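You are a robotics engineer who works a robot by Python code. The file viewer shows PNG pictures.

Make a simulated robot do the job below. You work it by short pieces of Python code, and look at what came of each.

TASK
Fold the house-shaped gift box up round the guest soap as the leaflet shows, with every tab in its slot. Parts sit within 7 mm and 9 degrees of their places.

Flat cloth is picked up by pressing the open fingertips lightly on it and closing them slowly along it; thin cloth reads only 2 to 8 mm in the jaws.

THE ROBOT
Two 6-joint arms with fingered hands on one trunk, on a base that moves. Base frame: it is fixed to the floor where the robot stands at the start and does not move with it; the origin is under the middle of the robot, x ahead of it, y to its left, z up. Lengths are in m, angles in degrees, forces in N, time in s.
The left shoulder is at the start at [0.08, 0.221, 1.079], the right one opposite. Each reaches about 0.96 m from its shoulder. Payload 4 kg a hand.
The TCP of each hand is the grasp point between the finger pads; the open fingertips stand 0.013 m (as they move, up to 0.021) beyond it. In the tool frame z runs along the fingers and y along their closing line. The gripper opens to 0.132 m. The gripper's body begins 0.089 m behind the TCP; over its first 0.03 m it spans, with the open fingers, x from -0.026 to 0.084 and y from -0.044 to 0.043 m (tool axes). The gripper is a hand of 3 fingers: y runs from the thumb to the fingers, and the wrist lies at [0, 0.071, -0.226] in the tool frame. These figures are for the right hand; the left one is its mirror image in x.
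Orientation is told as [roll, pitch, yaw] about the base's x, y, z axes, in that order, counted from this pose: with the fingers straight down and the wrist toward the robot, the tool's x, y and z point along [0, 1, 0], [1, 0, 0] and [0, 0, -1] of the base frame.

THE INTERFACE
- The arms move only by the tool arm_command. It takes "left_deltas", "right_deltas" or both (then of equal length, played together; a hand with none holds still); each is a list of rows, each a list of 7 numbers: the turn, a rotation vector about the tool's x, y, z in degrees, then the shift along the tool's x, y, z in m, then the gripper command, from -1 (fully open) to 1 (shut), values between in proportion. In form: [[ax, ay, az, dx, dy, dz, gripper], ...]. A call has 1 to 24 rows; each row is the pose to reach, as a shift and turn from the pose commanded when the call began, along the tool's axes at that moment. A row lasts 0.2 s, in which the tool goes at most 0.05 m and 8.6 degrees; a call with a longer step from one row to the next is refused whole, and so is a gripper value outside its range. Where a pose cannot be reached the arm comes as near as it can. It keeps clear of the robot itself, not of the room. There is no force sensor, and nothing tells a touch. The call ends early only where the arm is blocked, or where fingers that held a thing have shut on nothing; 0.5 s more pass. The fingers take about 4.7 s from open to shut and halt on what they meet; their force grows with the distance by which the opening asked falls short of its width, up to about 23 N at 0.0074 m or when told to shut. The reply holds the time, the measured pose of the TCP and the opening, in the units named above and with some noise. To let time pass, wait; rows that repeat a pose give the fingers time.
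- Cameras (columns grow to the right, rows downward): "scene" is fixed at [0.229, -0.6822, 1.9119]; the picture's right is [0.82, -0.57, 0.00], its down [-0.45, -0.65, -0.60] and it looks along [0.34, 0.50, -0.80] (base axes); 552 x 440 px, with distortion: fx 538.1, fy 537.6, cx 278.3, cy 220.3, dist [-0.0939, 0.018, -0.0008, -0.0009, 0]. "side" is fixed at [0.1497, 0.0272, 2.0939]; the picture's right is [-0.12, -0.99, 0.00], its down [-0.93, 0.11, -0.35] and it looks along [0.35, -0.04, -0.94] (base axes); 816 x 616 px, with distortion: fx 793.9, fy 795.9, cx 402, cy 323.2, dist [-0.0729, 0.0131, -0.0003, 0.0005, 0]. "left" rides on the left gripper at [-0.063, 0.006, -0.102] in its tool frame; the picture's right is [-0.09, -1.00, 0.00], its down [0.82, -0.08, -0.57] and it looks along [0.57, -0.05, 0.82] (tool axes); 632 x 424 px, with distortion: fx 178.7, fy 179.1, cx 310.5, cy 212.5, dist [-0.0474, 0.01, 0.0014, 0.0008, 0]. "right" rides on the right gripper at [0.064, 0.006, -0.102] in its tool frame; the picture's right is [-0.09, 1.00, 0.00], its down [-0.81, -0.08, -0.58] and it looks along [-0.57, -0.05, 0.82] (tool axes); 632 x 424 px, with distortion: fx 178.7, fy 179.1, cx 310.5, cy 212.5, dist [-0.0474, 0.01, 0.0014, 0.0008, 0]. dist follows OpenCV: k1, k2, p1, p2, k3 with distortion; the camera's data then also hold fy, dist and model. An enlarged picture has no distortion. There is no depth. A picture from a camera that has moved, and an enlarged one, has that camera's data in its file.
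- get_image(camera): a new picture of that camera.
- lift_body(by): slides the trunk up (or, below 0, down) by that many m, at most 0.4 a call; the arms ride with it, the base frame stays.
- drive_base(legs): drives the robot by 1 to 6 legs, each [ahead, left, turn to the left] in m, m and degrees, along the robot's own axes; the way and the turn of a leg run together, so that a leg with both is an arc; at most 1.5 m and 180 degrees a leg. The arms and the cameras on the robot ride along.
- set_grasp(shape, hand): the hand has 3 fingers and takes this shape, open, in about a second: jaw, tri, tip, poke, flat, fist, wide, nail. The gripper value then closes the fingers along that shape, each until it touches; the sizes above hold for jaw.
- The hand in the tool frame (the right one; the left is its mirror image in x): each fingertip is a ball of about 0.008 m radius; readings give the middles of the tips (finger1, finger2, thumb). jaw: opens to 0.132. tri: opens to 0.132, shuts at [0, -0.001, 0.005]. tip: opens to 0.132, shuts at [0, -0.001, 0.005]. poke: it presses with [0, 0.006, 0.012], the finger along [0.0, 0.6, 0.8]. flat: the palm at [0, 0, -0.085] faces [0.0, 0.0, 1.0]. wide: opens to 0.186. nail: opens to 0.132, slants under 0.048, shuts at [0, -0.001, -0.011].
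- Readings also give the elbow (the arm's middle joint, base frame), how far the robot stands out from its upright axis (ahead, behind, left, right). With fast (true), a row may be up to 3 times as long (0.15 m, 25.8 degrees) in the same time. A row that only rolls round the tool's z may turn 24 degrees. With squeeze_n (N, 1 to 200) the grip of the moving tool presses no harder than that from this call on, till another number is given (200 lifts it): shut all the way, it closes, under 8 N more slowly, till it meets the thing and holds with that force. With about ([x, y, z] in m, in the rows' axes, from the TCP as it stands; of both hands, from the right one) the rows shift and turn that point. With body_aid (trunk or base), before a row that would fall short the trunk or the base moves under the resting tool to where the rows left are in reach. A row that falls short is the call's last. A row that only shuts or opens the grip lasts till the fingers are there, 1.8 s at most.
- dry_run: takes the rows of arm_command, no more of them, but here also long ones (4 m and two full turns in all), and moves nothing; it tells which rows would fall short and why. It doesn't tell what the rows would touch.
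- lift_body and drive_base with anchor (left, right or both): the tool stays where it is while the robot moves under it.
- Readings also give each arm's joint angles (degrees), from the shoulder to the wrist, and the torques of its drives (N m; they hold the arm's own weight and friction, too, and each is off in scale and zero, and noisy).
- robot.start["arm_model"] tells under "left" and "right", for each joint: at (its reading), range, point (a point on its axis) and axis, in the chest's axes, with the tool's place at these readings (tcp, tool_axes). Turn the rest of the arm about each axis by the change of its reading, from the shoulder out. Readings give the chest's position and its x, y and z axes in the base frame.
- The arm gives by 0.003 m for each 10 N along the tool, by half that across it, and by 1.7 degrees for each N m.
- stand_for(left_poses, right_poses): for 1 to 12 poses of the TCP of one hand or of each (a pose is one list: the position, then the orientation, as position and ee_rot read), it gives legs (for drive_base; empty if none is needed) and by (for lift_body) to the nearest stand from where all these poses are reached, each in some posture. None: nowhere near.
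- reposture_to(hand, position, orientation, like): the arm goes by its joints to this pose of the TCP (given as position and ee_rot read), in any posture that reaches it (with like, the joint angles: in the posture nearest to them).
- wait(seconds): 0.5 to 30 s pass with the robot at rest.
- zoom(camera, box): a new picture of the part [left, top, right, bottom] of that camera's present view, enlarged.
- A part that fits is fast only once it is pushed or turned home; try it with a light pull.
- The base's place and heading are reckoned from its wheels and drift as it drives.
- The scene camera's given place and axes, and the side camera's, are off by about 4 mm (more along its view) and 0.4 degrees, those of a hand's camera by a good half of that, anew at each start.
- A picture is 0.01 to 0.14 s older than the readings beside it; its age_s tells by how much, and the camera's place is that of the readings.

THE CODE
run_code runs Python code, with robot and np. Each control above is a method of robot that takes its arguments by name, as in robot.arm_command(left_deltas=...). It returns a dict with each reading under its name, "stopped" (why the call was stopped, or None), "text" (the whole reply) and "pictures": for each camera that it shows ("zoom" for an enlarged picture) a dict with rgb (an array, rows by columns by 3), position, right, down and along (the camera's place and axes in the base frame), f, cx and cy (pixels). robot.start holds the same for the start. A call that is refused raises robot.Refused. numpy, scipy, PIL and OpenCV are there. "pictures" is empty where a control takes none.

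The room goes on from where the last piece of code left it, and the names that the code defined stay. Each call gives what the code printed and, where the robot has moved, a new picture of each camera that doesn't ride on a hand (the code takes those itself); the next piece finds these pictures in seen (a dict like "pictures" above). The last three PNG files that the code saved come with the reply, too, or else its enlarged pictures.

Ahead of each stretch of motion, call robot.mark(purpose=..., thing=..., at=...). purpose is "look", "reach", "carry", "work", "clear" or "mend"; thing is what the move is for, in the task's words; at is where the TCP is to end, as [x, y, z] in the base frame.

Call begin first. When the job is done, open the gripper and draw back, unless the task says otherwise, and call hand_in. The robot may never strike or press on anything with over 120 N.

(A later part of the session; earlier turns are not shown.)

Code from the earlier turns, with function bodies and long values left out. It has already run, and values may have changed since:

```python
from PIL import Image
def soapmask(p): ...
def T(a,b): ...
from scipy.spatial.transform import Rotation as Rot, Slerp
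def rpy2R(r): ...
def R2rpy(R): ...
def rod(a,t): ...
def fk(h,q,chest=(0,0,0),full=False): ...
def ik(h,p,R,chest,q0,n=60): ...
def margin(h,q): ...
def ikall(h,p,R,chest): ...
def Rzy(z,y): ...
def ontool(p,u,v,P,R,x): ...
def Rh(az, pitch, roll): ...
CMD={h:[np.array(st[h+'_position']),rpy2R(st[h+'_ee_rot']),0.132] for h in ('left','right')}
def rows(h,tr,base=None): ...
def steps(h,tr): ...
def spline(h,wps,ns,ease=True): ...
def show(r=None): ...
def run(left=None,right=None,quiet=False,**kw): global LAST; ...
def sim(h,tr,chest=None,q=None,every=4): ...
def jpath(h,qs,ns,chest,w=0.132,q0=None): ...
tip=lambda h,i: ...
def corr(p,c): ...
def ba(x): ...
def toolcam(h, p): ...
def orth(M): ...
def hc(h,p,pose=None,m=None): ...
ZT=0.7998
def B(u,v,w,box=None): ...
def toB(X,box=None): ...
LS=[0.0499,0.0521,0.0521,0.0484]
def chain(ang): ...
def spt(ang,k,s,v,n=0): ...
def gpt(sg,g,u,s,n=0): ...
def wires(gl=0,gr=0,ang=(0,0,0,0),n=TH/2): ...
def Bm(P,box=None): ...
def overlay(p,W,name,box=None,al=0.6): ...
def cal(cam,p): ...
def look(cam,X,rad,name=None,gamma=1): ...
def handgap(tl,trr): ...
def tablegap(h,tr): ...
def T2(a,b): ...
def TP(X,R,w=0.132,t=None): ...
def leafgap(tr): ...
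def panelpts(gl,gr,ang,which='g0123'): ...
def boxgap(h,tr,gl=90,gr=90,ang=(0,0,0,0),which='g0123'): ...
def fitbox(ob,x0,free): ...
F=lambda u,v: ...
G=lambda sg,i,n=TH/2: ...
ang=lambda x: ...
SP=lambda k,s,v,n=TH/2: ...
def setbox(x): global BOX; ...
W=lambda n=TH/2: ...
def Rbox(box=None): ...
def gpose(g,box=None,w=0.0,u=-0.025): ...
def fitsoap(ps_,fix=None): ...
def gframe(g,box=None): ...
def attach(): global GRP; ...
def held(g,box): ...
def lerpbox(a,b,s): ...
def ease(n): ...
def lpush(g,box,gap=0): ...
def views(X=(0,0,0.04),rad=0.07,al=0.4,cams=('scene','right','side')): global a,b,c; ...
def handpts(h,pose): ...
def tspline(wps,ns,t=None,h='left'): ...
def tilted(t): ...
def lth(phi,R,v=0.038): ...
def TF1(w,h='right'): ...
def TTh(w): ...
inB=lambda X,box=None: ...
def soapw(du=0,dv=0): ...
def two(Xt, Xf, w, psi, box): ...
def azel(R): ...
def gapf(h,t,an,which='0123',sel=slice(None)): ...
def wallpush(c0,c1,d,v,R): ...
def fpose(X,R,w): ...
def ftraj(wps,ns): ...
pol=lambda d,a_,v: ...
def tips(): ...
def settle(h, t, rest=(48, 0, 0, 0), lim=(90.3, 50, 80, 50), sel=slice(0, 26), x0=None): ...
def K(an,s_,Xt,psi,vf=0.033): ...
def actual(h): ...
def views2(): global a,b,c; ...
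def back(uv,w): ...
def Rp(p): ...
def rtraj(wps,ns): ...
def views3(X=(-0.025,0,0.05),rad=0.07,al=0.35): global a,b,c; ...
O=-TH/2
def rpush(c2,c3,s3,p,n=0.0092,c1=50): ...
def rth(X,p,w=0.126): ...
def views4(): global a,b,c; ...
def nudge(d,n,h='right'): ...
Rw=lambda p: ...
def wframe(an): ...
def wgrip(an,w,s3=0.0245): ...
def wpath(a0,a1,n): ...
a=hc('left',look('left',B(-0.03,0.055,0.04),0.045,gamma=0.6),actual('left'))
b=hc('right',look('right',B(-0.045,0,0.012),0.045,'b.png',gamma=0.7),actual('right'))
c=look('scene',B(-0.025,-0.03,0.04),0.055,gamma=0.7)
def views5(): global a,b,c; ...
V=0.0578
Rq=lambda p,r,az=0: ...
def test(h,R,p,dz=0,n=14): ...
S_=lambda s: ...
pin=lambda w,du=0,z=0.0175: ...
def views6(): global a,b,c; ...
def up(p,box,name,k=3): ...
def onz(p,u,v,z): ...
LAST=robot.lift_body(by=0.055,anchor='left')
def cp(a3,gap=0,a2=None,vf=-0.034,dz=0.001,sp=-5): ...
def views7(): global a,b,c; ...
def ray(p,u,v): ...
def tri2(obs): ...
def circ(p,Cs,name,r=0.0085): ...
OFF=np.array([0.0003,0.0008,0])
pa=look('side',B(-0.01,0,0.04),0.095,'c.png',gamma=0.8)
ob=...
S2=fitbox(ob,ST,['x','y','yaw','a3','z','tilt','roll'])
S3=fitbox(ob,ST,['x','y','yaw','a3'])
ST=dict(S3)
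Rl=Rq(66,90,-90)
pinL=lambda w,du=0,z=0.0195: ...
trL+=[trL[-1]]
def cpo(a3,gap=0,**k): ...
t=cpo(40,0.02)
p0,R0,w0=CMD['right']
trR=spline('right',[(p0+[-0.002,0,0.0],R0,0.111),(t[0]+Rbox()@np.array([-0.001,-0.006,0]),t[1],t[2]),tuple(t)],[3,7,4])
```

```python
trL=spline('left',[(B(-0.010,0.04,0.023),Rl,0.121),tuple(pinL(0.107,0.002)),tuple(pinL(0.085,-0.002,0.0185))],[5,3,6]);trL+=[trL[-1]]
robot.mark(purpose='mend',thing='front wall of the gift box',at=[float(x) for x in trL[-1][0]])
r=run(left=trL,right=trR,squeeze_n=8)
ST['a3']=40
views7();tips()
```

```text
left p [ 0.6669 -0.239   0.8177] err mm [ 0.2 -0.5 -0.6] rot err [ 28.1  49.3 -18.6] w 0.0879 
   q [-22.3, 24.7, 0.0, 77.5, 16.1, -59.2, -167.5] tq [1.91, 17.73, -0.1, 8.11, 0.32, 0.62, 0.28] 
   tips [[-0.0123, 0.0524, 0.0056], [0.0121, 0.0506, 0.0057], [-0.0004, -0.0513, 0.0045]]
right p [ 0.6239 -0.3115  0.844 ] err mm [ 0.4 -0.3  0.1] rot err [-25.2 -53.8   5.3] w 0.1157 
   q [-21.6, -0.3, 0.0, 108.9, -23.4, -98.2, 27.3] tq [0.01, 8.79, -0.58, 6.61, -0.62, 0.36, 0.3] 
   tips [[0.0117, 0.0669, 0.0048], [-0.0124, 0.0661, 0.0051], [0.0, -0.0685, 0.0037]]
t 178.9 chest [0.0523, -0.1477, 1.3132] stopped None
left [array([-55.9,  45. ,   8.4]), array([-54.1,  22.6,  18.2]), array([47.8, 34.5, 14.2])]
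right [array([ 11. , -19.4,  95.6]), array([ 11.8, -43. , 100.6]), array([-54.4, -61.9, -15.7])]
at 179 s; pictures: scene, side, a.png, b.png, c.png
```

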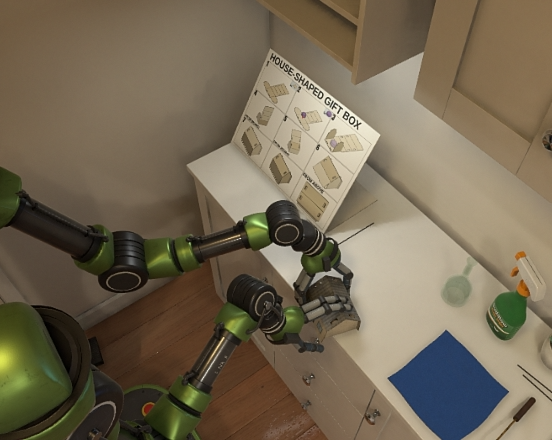

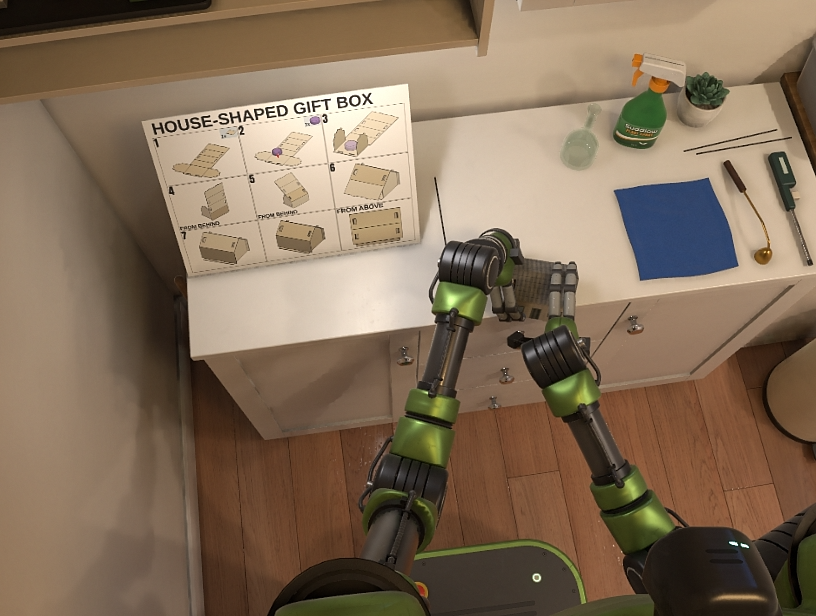

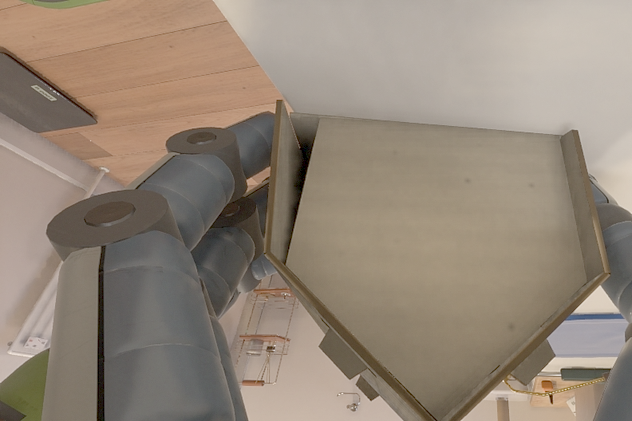

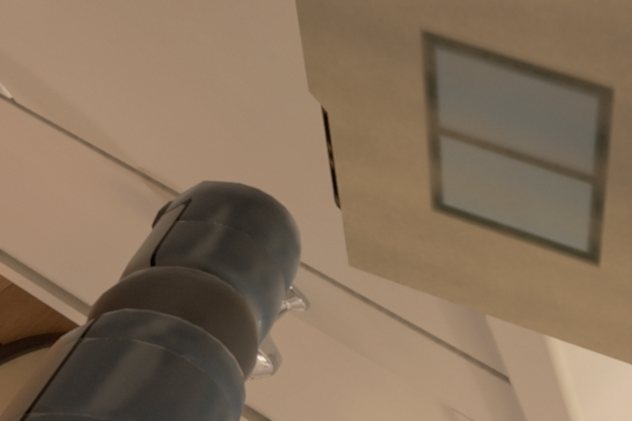

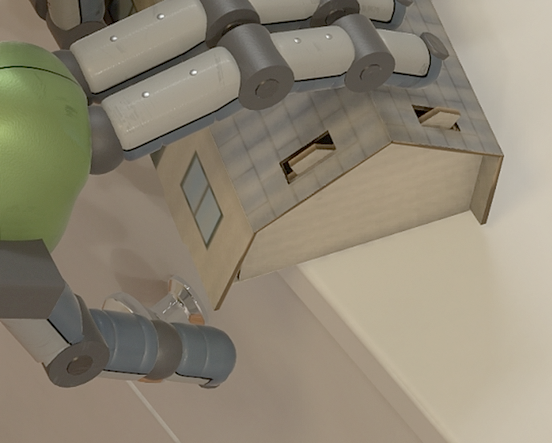

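```python
R0=np.array([[0,1,0],[1,0,0],[0,0,-1.]]).T
show()
views7()
ob=[(a,SP(3,LS[3],V,0),280,100),(a,F(-0.0481,0.0504),290,114),(a,G(1,0,O),320,117),(a,SP(3,0,V,0),269,254),(a,SP(1,0,V),605,273),(a,SP(0,0,V,0),575,130),
(b,SP(3,LS[3],-V,O),349,265),
(c,SP(2,0,-V),391,144),(c,SP(3,0,-V),255,232),(c,SP(3,LS[3],-V,0),216,309),(c,SP(1,0,-V,0),501,156),(c,SP(0,0,-V,0),483,223)]
S2=fitbox(ob,ST,['x','y','yaw','a3','z','tilt','roll'])
ST=S2;setbox(ST)
X,e=tri2([(b,349,265),(c,215,308)]);print('corner',inB(X),e,'model',spt(ang(ST),3,LS[3],-V,O))
pa_,Ra_=actual('right');Cs=[pa_+Ra_@np.array(t_) for t_ in LAST['right_fingertips']];print('corner in tool rel thumb',Ra_.T@(X-Cs[2])*1e3,[inB(C) for C in Cs])
OFF=np.zeros(3);t=cpo(ST['a3']);print(CMD['right'][1].T@(t[0]-CMD['right'][0])*1e3,Rot.from_matrix(CMD['right'][1].T@t[1]).as_rotvec(degrees=True),t[2])
circ(b,Cs,'b.png');circ(c,Cs,'c.png');overlay(a,W(0),'a.png',al=0.25)
```

```text
left p [ 0.6669 -0.239   0.8177] err mm [ 0.2 -0.5 -0.6] rot err [-0.1  0.   0.1] w 0.0879 
   q [-22.3, 24.7, 0.0, 77.5, 16.1, -59.2, -167.5] tq [1.91, 17.73, -0.1, 8.11, 0.32, 0.62, 0.28] 
   tips [[-0.0123, 0.0524, 0.0056], [0.0121, 0.0506, 0.0057], [-0.0004, -0.0513, 0.0045]]
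right p [ 0.6239 -0.3115  0.844 ] err mm [ 0.4 -0.3  0.1] rot err [-0.2  0.2 -0.1] w 0.1157 
   q [-21.6, -0.3, 0.0, 108.9, -23.4, -98.2, 27.3] tq [0.01, 8.79, -0.58, 6.61, -0.62, 0.36, 0.3] 
   tips [[0.0117, 0.0669, 0.0048], [-0.0124, 0.0661, 0.0051], [0.0, -0.0685, 0.0037]]
t 178.9 chest [0.0523, -0.1477, 1.3132] stopped None
{'x': 0.6603, 'y': -0.2745, 'yaw': -16.1443, 'a3': 40.1107, 'z': 0.8015, 'tilt': 0.2975, 'roll': 0.5511} res mm [-0.   0.   0.3  0.1  0.8  0.  -1.1  0.5  0.6  1.1  0.8 -2.3  0.4  0.7 -0.5 -0.1  0.1  0.6  0.3  0.5 -0.4 -0.4 -0.3  1.1]
corner [-0.0496 -0.0569  0.0032] [np.float64(0.4), np.float64(0.4)] model [-0.0498 -0.0578  0.0034]
corner in tool rel thumb [-0.1527 19.9575 -5.4392] [array([ 0.0119, -0.0182,  0.0939]), array([ 0.0127, -0.0417,  0.0993]), array([-0.0545, -0.0621, -0.0162])]
[-1.8806  0.6174 -0.335 ] [-0.3487  0.1541  0.5247] 0.09683173967812429
at 179 s; pictures: b.png, c.png, a.png
```

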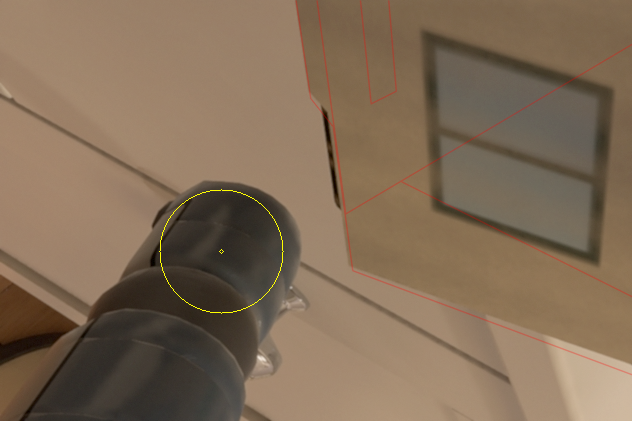

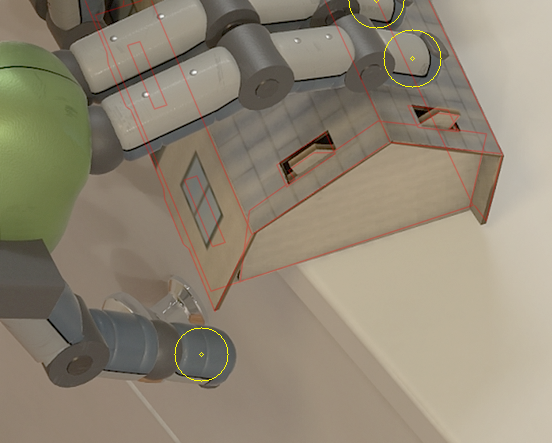

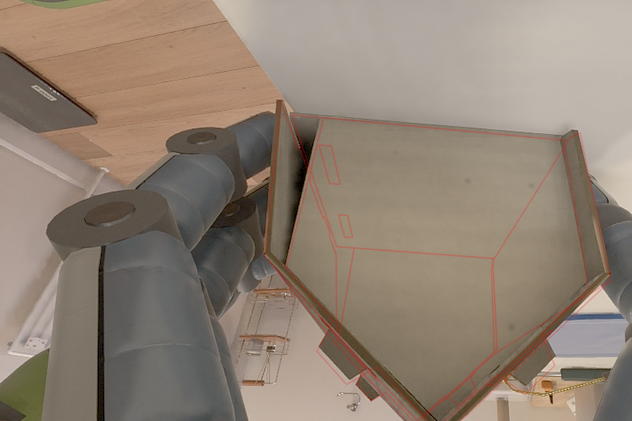

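```python
pR,RR,wR=CMD['right']
pR1=pR+RR@np.array([-0.0006,0.002,0])
trR=[[pR+(pR1-pR)*s_,RR,w] for s_,w in [(0.4,0.112),(0.8,0.107),(1,0.102),(1,0.098),(1,0.094),(1,0.091),(1,0.091)]]
robot.mark(purpose='work',thing='front wall of the gift box',at=[float(x) for x in pR1])
r=run(right=trR,squeeze_n=13)
def views8():
    global a,b,c
    Cn=Bm(spt(ang(ST),3,LS[3],-V,0))
    a=hc('left',look('left',B(-0.03,0.055,0.04),0.05,'a.png',gamma=0.5),actual('left'))
    b=hc('right',look('right',Cn+[0,0.008,0],0.02,'b.png',gamma=0.7),actual('right'))
    c=look('scene',B(-0.03,-0.055,0.045),0.06,'c.png',gamma=0.6)
views8();tips()
```

```text
left p [ 0.6666 -0.2391  0.8178] err mm [-0.1 -0.6 -0.5] rot err [-0.2  0.2  0.1] w 0.0873 
   q [-22.3, 24.7, 0.0, 77.5, 16.2, -59.3, -167.5] tq [2.13, 17.01, -0.16, 8.27, 0.0, 0.81, 0.12] 
   tips [[-0.0123, 0.0524, 0.0056], [0.0121, 0.0506, 0.0057], [-0.0004, -0.0513, 0.0045]]
right p [ 0.6254 -0.3124  0.8462] err mm [ 1.  -0.9  0.5] rot err [-0.1  0.  -0.1] w 0.0913 
   q [-21.5, -0.2, 0.0, 109.0, -23.4, -98.1, 27.2] tq [1.17, 7.7, -0.83, 6.62, -0.65, 0.05, 0.33] 
   tips [[0.0122, 0.0568, 0.0053], [-0.012, 0.0534, 0.0065], [0.0002, -0.0544, 0.0037]]
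t 181.5 chest [0.0523, -0.1477, 1.3132] stopped None
left [array([-56.2,  45.4,   6.5]), array([-54.4,  23.1,  16.5]), array([47.5, 35.1, 11.9])]
right [array([  7.7, -20.2,  87. ]), array([  8. , -44.5,  89.6]), array([-47. , -58.2,  -2.9])]
at 182 s; pictures: scene, side, a.png, b.png, c.png
```

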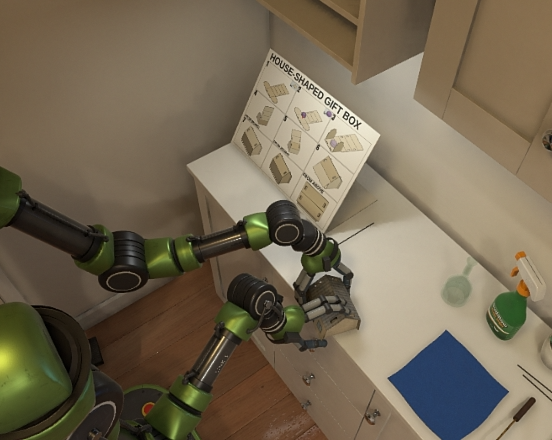

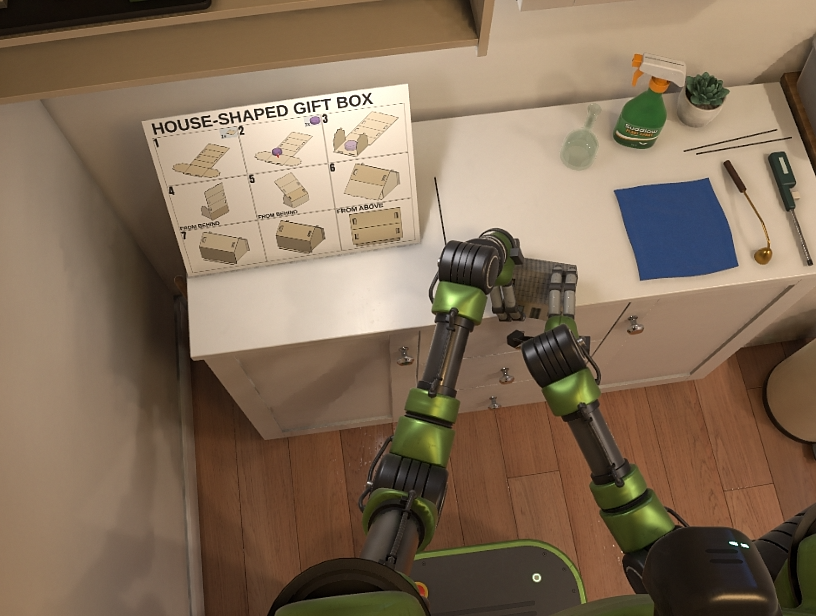

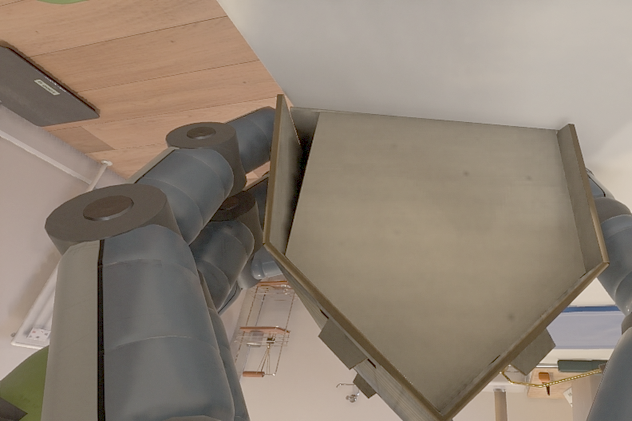

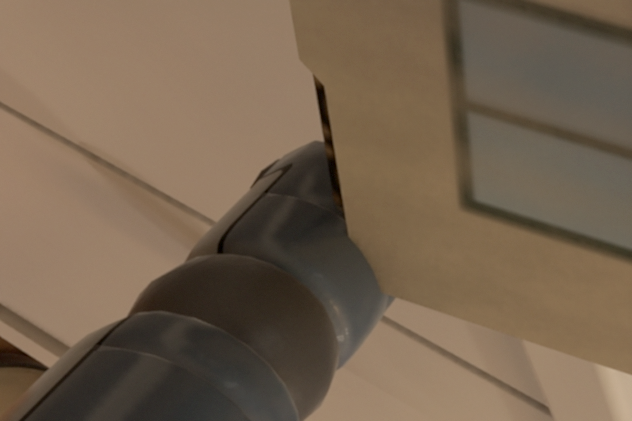

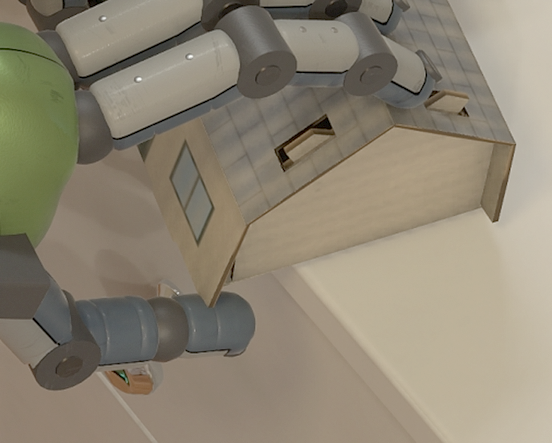

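```python
pL,RL,wL=CMD['left']
trL=[[pL,RL,0.096]]*6
trR=[[pR1,RR,w] for w in (0.091,0.088,0.085,0.082,0.082,0.082)]
r=run(left=trL,right=trR,squeeze_n=23)
views8();tips()
```

```text
left p [ 0.6669 -0.2389  0.8178] err mm [ 0.2 -0.4 -0.5] rot err [-0.1  0.   0.2] w 0.0971 
   q [-22.3, 24.7, 0.0, 77.5, 16.1, -59.2, -167.5] tq [1.58, 16.47, -0.3, 8.35, 0.19, 0.48, 0.26] 
   tips [[-0.0124, 0.0565, 0.0064], [0.0119, 0.0548, 0.0051], [0.0001, -0.0568, 0.0037]]
right p [ 0.6256 -0.3123  0.8472] err mm [ 1.2 -0.8  1.5] rot err [-0.1 -0.2 -0.1] w 0.0725 
   q [-21.5, -0.2, 0.0, 109.2, -23.4, -98.2, 27.2] tq [0.32, 6.4, -0.83, 5.33, -0.06, -0.3, 0.19] 
   tips [[0.0122, 0.0532, 0.0051], [-0.0122, 0.0455, 0.0049], [0.0005, -0.0401, 0.0039]]
t 185.1 chest [0.052, -0.1477, 1.3131] stopped None
left [array([-60.3,  45.1,   5.8]), array([-58.6,  23.6,  17. ]), array([53. , 35. , 12.8])]
right [array([  5.8, -21. ,  84. ]), array([  2.8, -46.5,  83.8]), array([-39.9, -54.6,   9. ])]
at 185 s; pictures: scene, side, a.png, b.png, c.png
```

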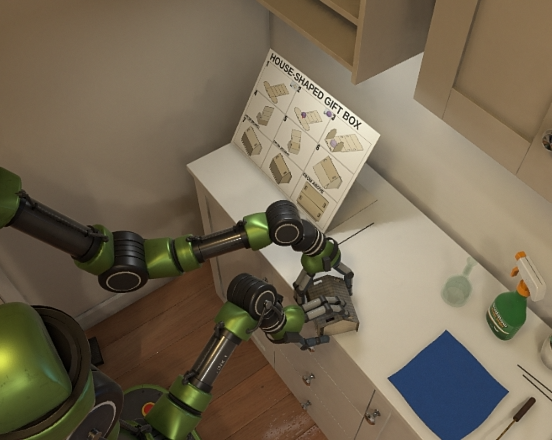

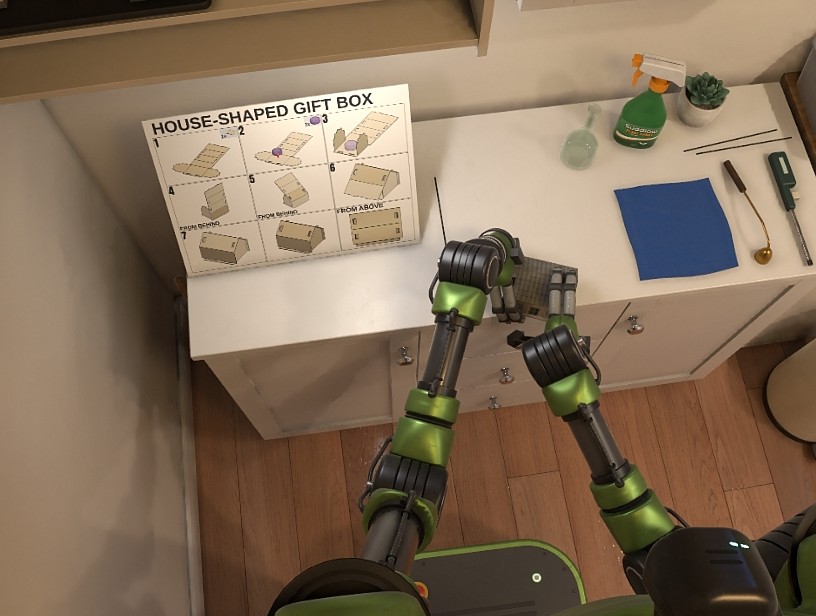

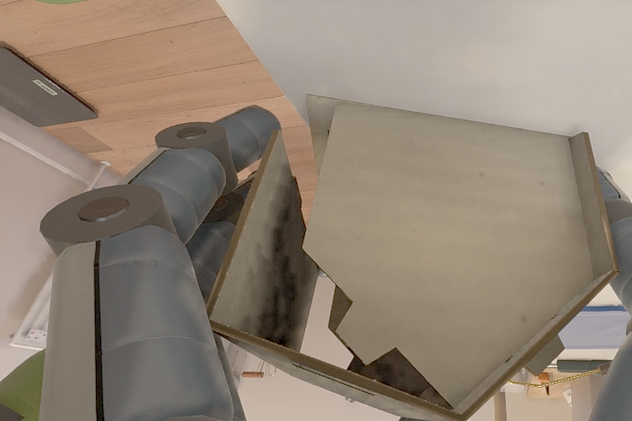

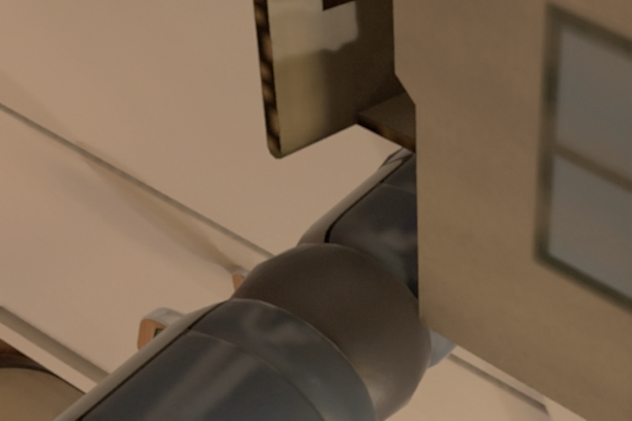

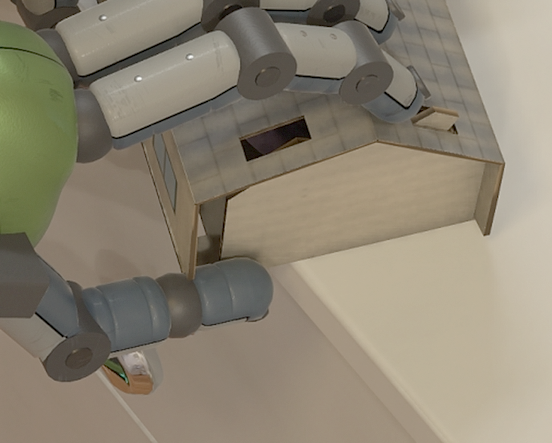

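```python
ob=[(a,SP(3,LS[3],V,0),277,130),(a,F(-0.0481,0.0504),306,96),(a,G(1,0,O),337,101),(a,SP(3,0,V),213,322),(a,SP(2,0,V),459,413),(a,SP(1,0,V),614,270),(a,SP(0,0,V,0),586,132),
(b,SP(3,LS[3],-V,O),419,327),(b,F(-0.0481,-0.0504),281,156),
(c,SP(2,0,-V),378,142),(c,SP(3,0,-V),199,205),(c,SP(3,LS[3],-V,0),191,279),(c,SP(1,0,-V,0),503,164),(c,SP(0,0,-V,0),487,234),(c,G(-1,1,O),228,199)]
ST.update(a2=55,a3=78)
S2=fitbox(ob,ST,['x','y','yaw','a2','a3','z','tilt','roll'])
S3=fitbox(ob,S2,['x','y','yaw','a0','a1','a2','a3','z','tilt','roll','gr'])
ST=S2;setbox(ST);print(chain(ang(ST))[0]);tips()
overlay(a,W(0),'a.png',al=0.25);overlay(c,W(0),'c.png',al=0.25)
b2=hc('right',look('right',B(-0.04,-0.01,0.02),0.06,'b.png',gamma=0.55),actual('right'))
```

```text
{'x': 0.6617, 'y': -0.2748, 'yaw': -20.6986, 'a2': 55.7724, 'a3': 74.9622, 'z': 0.8006, 'tilt': 1.2229, 'roll': 0.0892} res mm [ 0.1 -0.2  0.5  0.1  0.7  0.1 -0.8 -0.1  0.5  1.4  0.8  0.6  0.3 -2.6  0.1  0.2  0.1  0.8 -0.6 -0.4  0.1  0.2  0.2  0.8 -0.3 -0.9 -0.1  1.3 -0.2  1. ]
{'x': 0.6617, 'y': -0.2748, 'yaw': -20.6479, 'a0': 90.128, 'a1': 50.1164, 'a2': 54.9745, 'a3': 75.441, 'z': 0.8006, 'tilt': 1.2427, 'roll': 0.1615, 'gr': 92.2248} res mm [ 0.1 -0.1  0.5  0.1  0.7  0.2 -1.  -0.   0.4  1.1  1.   0.7  0.3 -2.5  0.   0.2  0.1  0.8 -0.6 -0.   0.   0.4  0.3  1.  -0.  -0.8 -0.1  1.3 -0.5  0.2]
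[[ 0.0396  0.0008]
 [ 0.0393  0.0506]
 [-0.0005  0.0843]
 [-0.0507  0.0703]
 [-0.0503  0.0219]]
left [array([-65. ,  39.9,   8.1]), array([-61.4,  18.4,  19.2]), array([48.9, 38.7, 13.3])]
right [array([  7.4, -21.5,  84.7]), array([  6.5, -47.1,  84.2]), array([-36.7, -57.9,  10.1])]
at 185 s; pictures: a.png, c.png, b.png
```

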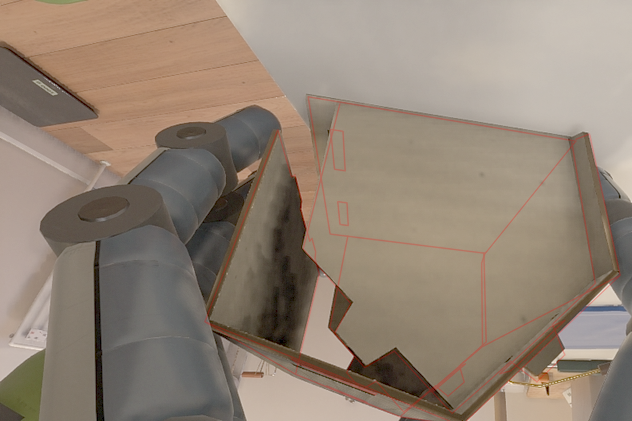

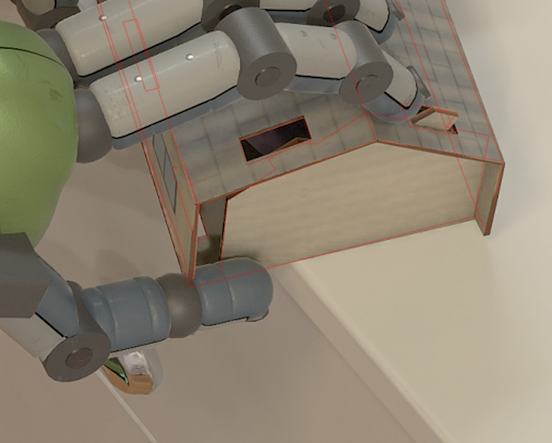

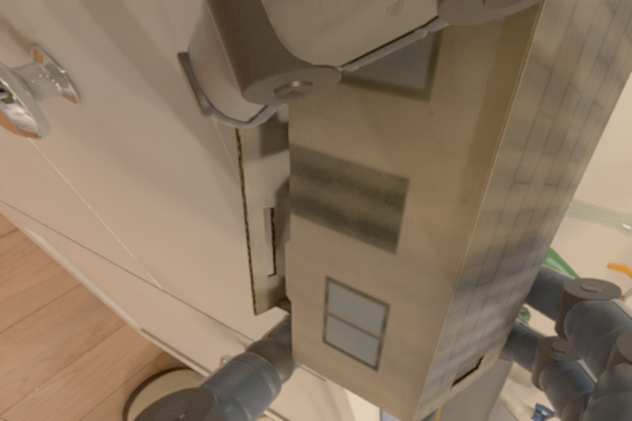

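```python
def avg(cam,X,rad,n=6,gamma=0.4):
    ps_=[look(cam,X,rad) for _ in range(n)];p=ps_[0];m=np.mean([q['rgb'].astype(float) for q in ps_],0);p['rgb']=(255*(m/255)**gamma).astype(np.uint8);return p
sx=Bm(spt(ang(ST),2,0.026,-0.049,0))
p=avg('scene',sx,0.03)
im=Image.fromarray(p['rgb']);im.save('a.png')
overlay(p,soapw(),'b.png',al=0.4)
```

```text
at 185 s; pictures: a.png, b.png
```

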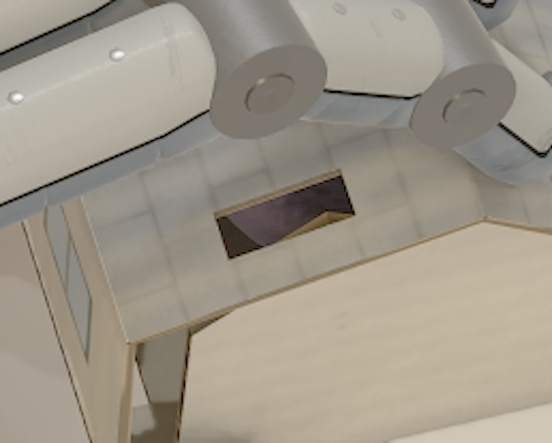

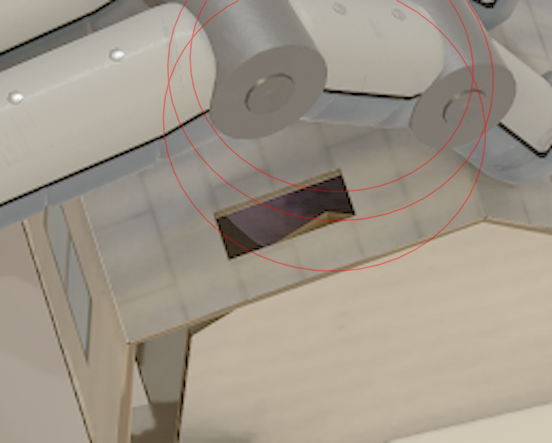

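```python
SA=dict(ST);CA=np.array([SA['x'],SA['y'],ZT])
SN=dict(ST);SN.update(x=0.706,y=-0.277,z=ZT,yaw=-3,tilt=0,roll=0);CN=np.array([SN['x'],SN['y'],ZT])
def mv(pose,s,dz=0):
    Q=rod(np.array([0,0,1.]),(SN['yaw']-SA['yaw'])*s);return [CA+(CN-CA)*s+Q@(pose[0]-CA)+[0,0,dz],Q@pose[1],pose[2]]
ss=list(ease(10));dzs=[0.001,0.002,0.003,0.003,0.003,0.003,0.003,0.0025,0.0015,0.0008]
trR=[mv(CMD['right'],s,dz) for s,dz in zip(ss,dzs)]
Lg=[B(-0.018,0.052,0.026),Rq(66,90,-90),0.128]
lp=spline('left',[tuple(Lg)],[10]);ws=np.minimum(0.128,0.096+0.0055*np.arange(1,11))
pL,RL,wL=CMD['left']
trL=[]
for i in range(10):
    f_=(ws[i]-0.096)/0.032;q_=inB(lp[i][0]);q_[0]=inB(pL)[0]*(1-f_)+(-0.018)*f_
    trL.append(mv([Bm(q_),lp[i][1],ws[i]],ss[i],dzs[i]))
inv=lambda t,s,dz:(lambda Q:[CA+Q.T@(t[0]-[0,0,dz]-CA-(CN-CA)*s),Q.T@t[1],t[2]])(rod(np.array([0,0,1.]),(SN['yaw']-SA['yaw'])*s))
print('box L',boxgap('left',[CMD['left']]+[inv(t,s,dz) for t,s,dz in zip(trL,ss,dzs)],ang=ang(ST)))
FM=lambda w:np.array([0,w/2+0.0082,0.005])
setbox(SN)
Re=trR[-1][1];fm=trR[-1][0]+Re@np.array([0,0.0493,0.005]);print('fingers mid',inB(fm))
vax=Rbox()[:,1]
rel=[]
for s_,w,wa in [(0.25,0.086,0.076),(0.55,0.09,0.081),(0.85,0.09,0.086),(1,0.09,0.09)]:
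    R_=rod(vax,13*s_)@Re;rel.append([fm+Rbox()@np.array([0.002,0,0.004])*s_**2-R_@np.array([0,0.0493+(0.0532-0.0493)*s_,0.005]),R_,w])
Rpr=Rq(45,0)
def rp(a2,h=0.0,s=0.036,v=-0.012,w=0.06): return [Bm(spt([ST['a0'],ST['a1'],a2,54],2,s,v,O-0.008-h))-Rpr@FM(w),Rpr,w]
sav=CMD['right'];CMD['right']=rel[-1]
Rm=Slerp([0,1],Rot.from_matrix([rel[-1][1],Rpr]))(0.4).as_matrix()
app=spline('right',[(B(0.0,-0.03,0.102)-Rm@FM(0.09),Rm,0.09),(B(-0.025,-0.018,0.101)-Rpr@FM(0.072),Rpr,0.072),tuple(rp(56,0.006))],[3,4,3]);CMD['right']=sav
full=trR+rel+app
print(steps('right',full),steps('left',trL));sim('right',full,every=3);sim('left',trL,every=3)
print('box R',boxgap('right',rel+app,ang=[90.4,49.4,57,52]));print('hh',handgap(trL,full));print('tab',tablegap('right',full),tablegap('left',trL),'leaf',leafgap(trL))
for t in rel+app: print(np.round(inB(t[0]+t[1]@TTh(t[2]))*1e3),np.round(inB(t[0]+t[1]@FM(t[2]))*1e3))
print(tablegap('right',[rp(80,-0.003)]),handgap([trL[-1]],[rp(80,-0.003)]))
setbox(ST)
```

```text
box L [-1 -2 -2 -3 -4 -4 -4 -3 -2 -2 -1]
fingers mid [ 0.0052 -0.0344  0.0861]
(np.float64(0.009867350791249735), np.float64(3.9)) (np.float64(0.004571940139603987), np.float64(2.1930421945788674))
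0 [ 0.626 -0.312  0.847] [-21.  -0. 109. -23. -98.  27.] wrist [ 0.477 -0.234  1.013] elbow [ 0.165 -0.355  0.939]
3 [ 0.644 -0.316  0.849] [-18.   1. 108. -21. -95.  19.] wrist [ 0.489 -0.253  1.015] elbow [ 0.169 -0.356  0.939]
6 [ 0.67  -0.321  0.849] [-13.   2. 107. -18. -91.   7.] wrist [ 0.507 -0.28   1.015] elbow [ 0.18  -0.357  0.94 ]
9 [ 0.682 -0.323  0.847] [-11.   3. 105. -16. -89.   2.] wrist [ 0.517 -0.293  1.013] elbow [ 0.187 -0.358  0.941]
12 [ 0.674 -0.324  0.853] [ -10.    8.  105.  -13. -104.   -2.] wrist [ 0.544 -0.295  1.048] elbow [ 0.22  -0.353  0.948]
15 [ 0.67  -0.32   0.861] [ -10.   10.  106.  -11. -109.    0.] wrist [ 0.549 -0.295  1.064] elbow [ 0.229 -0.351  0.951]
18 [ 0.655 -0.302  0.871] [ -11.   10.  108.   -5. -113.    9.] wrist [ 0.542 -0.289  1.078] elbow [ 0.228 -0.35   0.951]
21 [ 0.64  -0.288  0.871] [ -12.    8.  110.   -1. -114.   15.] wrist [ 0.53  -0.282  1.08 ] elbow [ 0.22  -0.349  0.948]
23 [ 0.636 -0.285  0.865] [ -13.    8.  110.   -1. -113.   15.] wrist [ 0.526 -0.28   1.075] elbow [ 0.215 -0.35   0.947]
right margin 0.7 err 2e-05 max dq 5.3
0 [ 0.666 -0.237  0.82 ] [ -22.   25.   78.   16.  -59. -167.] wrist [ 0.623 -0.13   1.026] elbow [0.306 0.    0.989]
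3 [ 0.673 -0.231  0.824] [ -22.   24.   79.   13.  -59. -163.] wrist [ 0.621 -0.127  1.03 ] elbow [0.304 0.002 0.988]
6 [ 0.684 -0.227  0.827] [ -22.   24.   79.    7.  -58. -156.] wrist [ 0.619 -0.129  1.032] elbow [0.304 0.001 0.988]
9 [ 0.69  -0.224  0.827] [ -22.   24.   79.    5.  -57. -153.] wrist [ 0.62  -0.129  1.032] elbow [0.304 0.001 0.988]
left margin 4.5 err 0.0 max dq 2.6
box R [-5 -3 -2 -1 -4 -4 -6  0  6 13 15 13  9  7]
hh [32 31 30 29 29 28 29 30 30 31 34 37 40 43 44 47 51 54 55 46 40 37 36 35]
tab [16 12  6 -1 -4 -4 -4 -4 -5 -6 -5 -3  2  5  7 11 16 20 25 29 32 32 31 30] [ 7  9 12 13 14 15 13 12 11 10] leaf [110 110 110 111 111 112 112 112 111 110]
[-47. -62.   3.] [  6. -34.  87.]
[-54. -63.   5.] [  7. -34.  89.]
[-59. -63.  11.] [  7. -34.  89.]
[-62. -63.  14.] [  7. -34.  90.]
[-63. -61.  16.] [  6. -34.  92.]
[-66. -56.  20.] [  4. -33.  97.]
[-71. -50.  24.] [  1. -31. 101.]
[-75. -41.  29.] [ -4. -28. 102.]
[-81. -32.  33.] [-12. -24. 103.]
[-86. -23.  37.] [-20. -20. 102.]
[-90. -17.  39.] [-27. -17. 100.]
[-92. -14.  38.] [-33. -14.  96.]
[-94. -12.  36.] [-37. -12.  91.]
[-94. -12.  35.] [-39. -12.  89.]
[6] [35]
at 185 s; pictures: none, as the robot has not moved
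```

```python
lp=spline('left',[(Bm(inB(pL)+[-0.001,0.03,0.003]),Rq(66,90,-89),0.10),(B(-0.012,0.088,0.03),Rq(66,90,-90),0.125)],[5,6])
ss2=ss+[1];dz2=dzs+[0]
trL=[mv(t,s,dz) for t,s,dz in zip(lp,ss2,dz2)]
print('box L',boxgap('left',[CMD['left']]+lp,ang=ang(ST)))
setbox(SN)
rel=[]
for s_,w,hh_ in [(0.2,0.082,0),(0.45,0.086,0.0005),(0.7,0.086,0.001),(0.88,0.086,0.0025),(1,0.088,0.006)]:
    R_=rod(vax,12*s_)@Re;rel.append([fm+Rbox()@np.array([0.3,0,1])*hh_-R_@np.array([0,0.0493+(0.052-0.0493)*s_,0.005]),R_,w])
Rpr=Rq(41,0)
def rp(a2,h=0.0,s=0.036,v=-0.008,w=0.055): return [Bm(spt([ST['a0'],ST['a1'],a2,54],2,s,v,O-0.008-h))-Rpr@FM(w),Rpr,w]
sav=CMD['right'];CMD['right']=rel[-1]
Rm=Slerp([0,1],Rot.from_matrix([rel[-1][1],Rpr]))(0.4).as_matrix()
app=spline('right',[(B(0.0,-0.03,0.103)-Rm@FM(0.088),Rm,0.088),(B(-0.027,-0.016,0.102)-Rpr@FM(0.07),Rpr,0.07),tuple(rp(56,0.008))],[3,4,3]);CMD['right']=sav
full=trR+rel+app
print(steps('right',full),steps('left',trL));sim('right',full,every=0);sim('left',trL,every=0)
print('box R',boxgap('right',rel+app,ang=[90.4,49.4,57,52]),boxgap('right',app,ang=[90.4,49.4,57,38]));print('hh',handgap(trL,full));print('tab',tablegap('right',full),tablegap('left',trL),'leaf',leafgap(trL))
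setbox(ST)
```

```text
box L [-1  0  0  1  2  4  8 13 18 22 25 26]
(np.float64(0.010602663850553615), np.float64(3.000000000000002)) (np.float64(0.009025561778299091), np.float64(2.4927561463582246))
right margin 5.5 err 2e-05 max dq 4.1
left margin 3.9 err 2e-05 max dq 2.6
box R [-6 -5 -5 -4 -3 -5 -6 -7 -4  2  9 12 14 11  9] [-6 -5 -6 -8 -8 -2  2  3  4  3]
hh [34 36 40 43 47 50 53 54 55 56 59 62 65 67 69 69 70 71 72 73 76 73 70 67 66]
tab [16 12  6 -1 -4 -4 -4 -4 -5 -6 -4 -3  0  3  7  9 12 16 19 23 27 30 31 30 29] [ 6  4  4  5  6  7  8  9 10 12 12] leaf [107 103 100  97  96  96  98  95  90  88  88]
at 185 s; pictures: none, as the robot has not moved
```

```python
setbox(SN)
rel=[]
for s_,w,du,dw,yy in [(0.2,0.082,0,0,0.0495),(0.45,0.086,0,0.0005,0.05),(0.7,0.086,0,0.001,0.051),(0.88,0.089,0,0.003,0.052),(1,0.093,-0.001,0.006,0.054),(1,0.097,-0.005,0.009,0.056)]:
    R_=rod(vax,12*s_)@Re;rel.append([fm+Rbox()@np.array([du,0,dw])-R_@np.array([0,yy,0.005]),R_,w])
sav=CMD['right'];CMD['right']=rel[-1]
Rm=Slerp([0,1],Rot.from_matrix([rel[-1][1],Rpr]))(0.2).as_matrix()
app=spline('right',[(B(-0.014,-0.033,0.099)-Rm@FM(0.094),Rm,0.094),(B(-0.032,-0.018,0.099)-Rpr@FM(0.072),Rpr,0.072),tuple(rp(56,0.008,w=0.058))],[2,4,3],ease=False);CMD['right']=sav
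full=trR+rel+app
print(steps('right',full),steps('left',trL));sim('right',full,every=0)
bg=boxgap('right',rel+app,ang=[90.4,49.4,57,52])
print('box R',bg,boxgap('right',app,ang=[90.4,49.4,57,38]));print('tab',tablegap('right',full))
setbox(ST)
assert bg[6:].min()>=1
robot.mark(purpose='carry',thing='gift box',at=[float(x) for x in trR[-1][0]])
r=run(left=trL,right=trR)
ST=dict(SN);setbox(ST)
views8();tips()
overlay(a,W(0),'a.png',al=0.25);overlay(c,W(0),'c.png',al=0.25)
```

```text
(np.float64(0.009068807218800197), np.float64(3.120179595638298)) (np.float64(0.009025561778299091), np.float64(2.4927561463582246))
right margin 5.8 err 2e-05 max dq 4.2
box R [-6 -4 -5 -3 -1  1  5  9 11 13 15 15 14 12  9] [3 5 4 3 4 4 5 4 4]
tab [16 12  6 -1 -4 -4 -4 -4 -5 -6 -4 -3  0  2  4  4  7 11 16 20 24 26 28 28 28]
left p [ 0.6995 -0.1889  0.8308] err mm [ 0.9 -0.4  0.2] rot err [0.  0.2 0.2] w 0.127 
   q [-18.4, 23.4, 0.0, 81.4, 8.3, -58.9, -157.0] tq [1.77, 16.4, -0.09, 8.38, 0.08, 0.52, 0.27] 
   tips [[-0.0125, 0.0701, 0.0061], [0.0118, 0.0711, 0.0059], [-0.0001, -0.0722, 0.0044]]
right p [ 0.6819 -0.3245  0.8472] err mm [ 0.3 -1.1  0.7] rot err [ 0.1  0.1 -0.1] w 0.0735 
   q [-11.1, 2.9, 0.0, 105.8, -15.7, -89.0, 2.3] tq [0.12, 9.58, -0.74, 6.24, -0.44, 0.35, 0.27] 
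   tips [[0.0122, 0.0532, 0.0051], [-0.0122, 0.0455, 0.0049], [-0.0002, -0.041, 0.0037]]
t 187.8 chest [0.0522, -0.1475, 1.3132] stopped None
left [array([-81.9,  97. ,  18.7]), array([-83.1,  74.8,  28.7]), array([60.3, 86.3, 28.3])]
right [array([  5.6, -21.6,  86.4]), array([  4.7, -47.2,  85.9]), array([-37.4, -58.8,  10.3])]
at 188 s; pictures: scene, side, b.png, a.png, c.png
```

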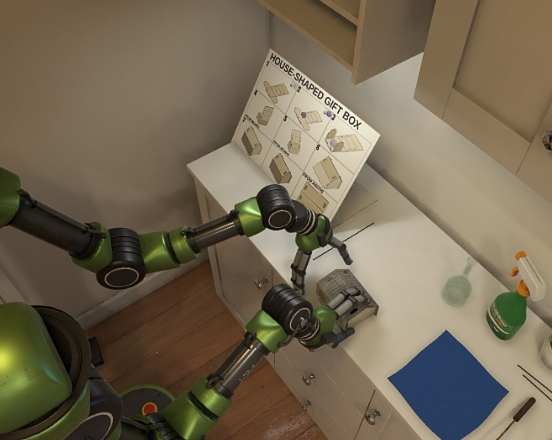

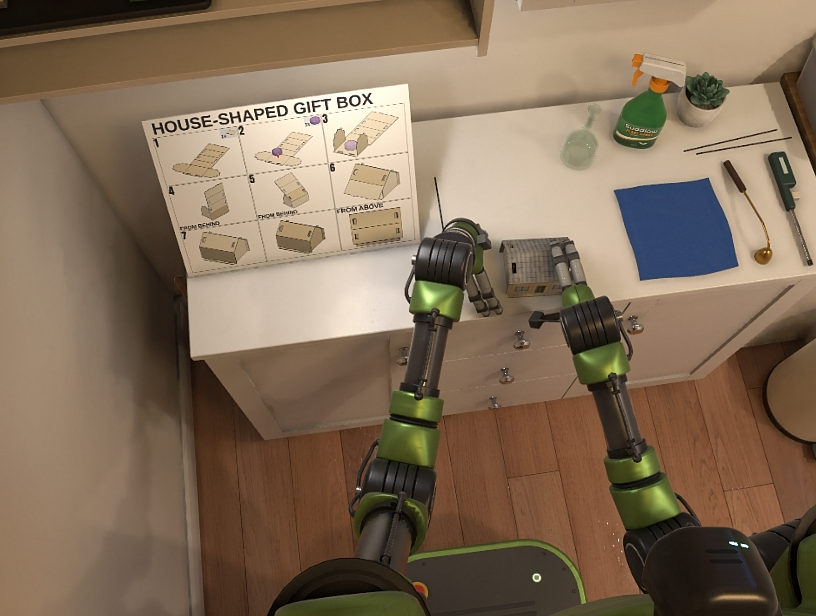

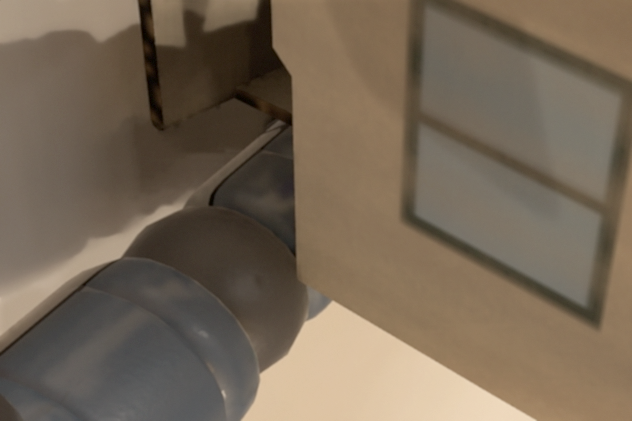

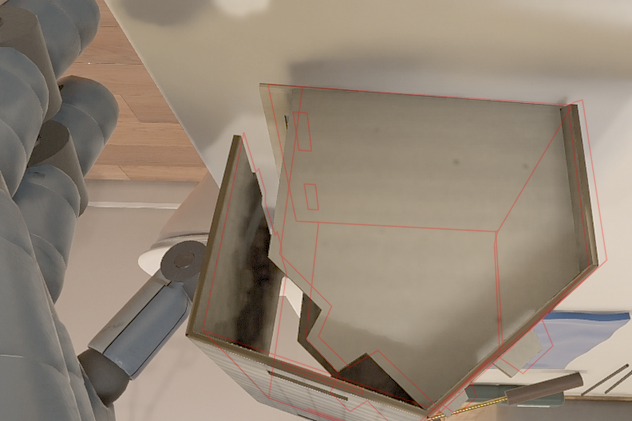

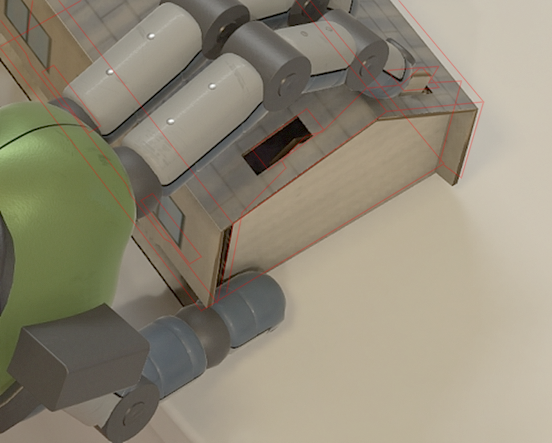

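```python
ob=[(a,SP(3,LS[3],V,0),236,135),(a,F(-0.0481,0.0504),260,85),(a,G(1,0,O),291,87),(a,SP(3,0,V),190,333),(a,SP(2,0,V),425,410),(a,SP(1,0,V),596,265),(a,SP(0,0,V,0),574,104),
(b,SP(3,LS[3],-V,O),298,279),(b,F(-0.0481,-0.0504),163,128),
(c,SP(2,0,-V),378,120),(c,SP(3,0,-V),222,232),(c,SP(3,LS[3],-V,0),210,308),(c,SP(1,0,-V,0),476,109),(c,SP(0,0,-V,0),454,185)]
S2=fitbox(ob,ST,['x','y','yaw','a2','a3','z','tilt','roll'])
sx=Bm(spt(ang(ST),2,0.026,-0.049,0))
p=avg('scene',sx,0.03);setbox(S2);overlay(p,soapw(),'b.png',al=0.3);setbox(ST)
```

```text
{'x': 0.7038, 'y': -0.2772, 'yaw': -3.4587, 'a2': 55.6294, 'a3': 75.9063, 'z': 0.801, 'tilt': 1.2424, 'roll': 0.4177} res mm [ 0.2 -0.2  0.2 -0.   1.2  0.3 -0.   0.  -0.3  1.2 -0.9  0.7  0.1 -2.2 -0.1  0.4  0.   0.2 -0.5  0.2  0.4 -0.2 -0.  -0.2 -0.1 -0.4  0.   0.6]
at 188 s; pictures: b.png
```

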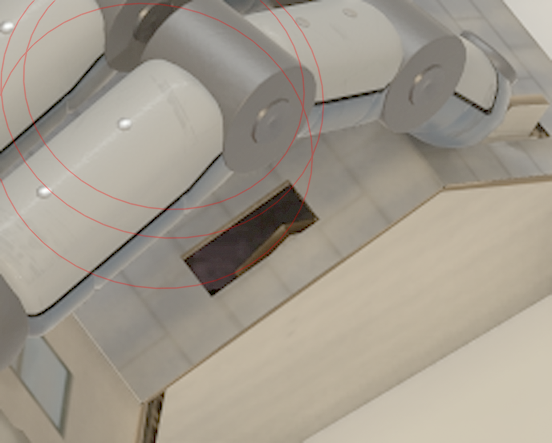

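```python
app2=[[t[0]+np.array([-0.0022,0,0])*min(1,(i+1)/3),t[1],t[2]] for i,t in enumerate(app)]
robot.mark(purpose='reach',thing='front roof of the gift box',at=[float(x) for x in app2[-1][0]])
r=run(right=rel+app2,squeeze_n=8)
ST=dict(S2);ST.update(z=ZT,tilt=0,roll=0,a2=57,a3=54);setbox(ST)
def views9():
    global a,b,c
    a=hc('left',look('left',B(-0.025,0.055,0.04),0.06,gamma=0.5),actual('left'))
    b=hc('right',look('right',B(-0.045,0,0.025),0.06,gamma=0.65),actual('right'))
    c=look('scene',B(-0.025,-0.035,0.04),0.07,gamma=0.6)
    for p,n in ((a,'a'),(b,'b'),(c,'c')): overlay(p,W(0),n+'.png',al=0.15)
views9();tips()
```

```text
left p [ 0.6995 -0.1889  0.8309] err mm [ 0.9 -0.4  0.3] rot err [0.  0.2 0.2] w 0.127 
   q [-18.4, 23.4, 0.0, 81.5, 8.2, -58.9, -156.9] tq [1.57, 16.78, -0.23, 8.12, 0.13, 0.6, 0.22] 
   tips [[-0.0125, 0.0701, 0.0061], [0.0118, 0.0711, 0.0059], [-0.0001, -0.0722, 0.0044]]
right p [ 0.6367 -0.2817  0.8658] err mm [ 1.1 -0.3  0.2] rot err [ 0.1 -0.1 -0. ] w 0.0575 
   q [-13.7, 5.1, 0.0, 112.5, -2.7, -108.8, 15.7] tq [0.44, 9.64, -0.77, 6.71, -0.19, 0.2, 0.16] 
   tips [[0.0121, 0.0379, 0.0054], [-0.0122, 0.0368, 0.0047], [0.0002, -0.037, 0.0034]]
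t 191.4 chest [0.0524, -0.1476, 1.3132] stopped None
left [array([-80.5,  96.7,  18.7]), array([-81.5,  74.5,  28.7]), array([61.7, 87.2, 28.3])]
right [array([-39.1,   4. ,  90.9]), array([-40.1, -20.3,  90.5]), array([-89.6,  -8.3,  35.6])]
at 191 s; pictures: scene, side, a.png, b.png, c.png
```

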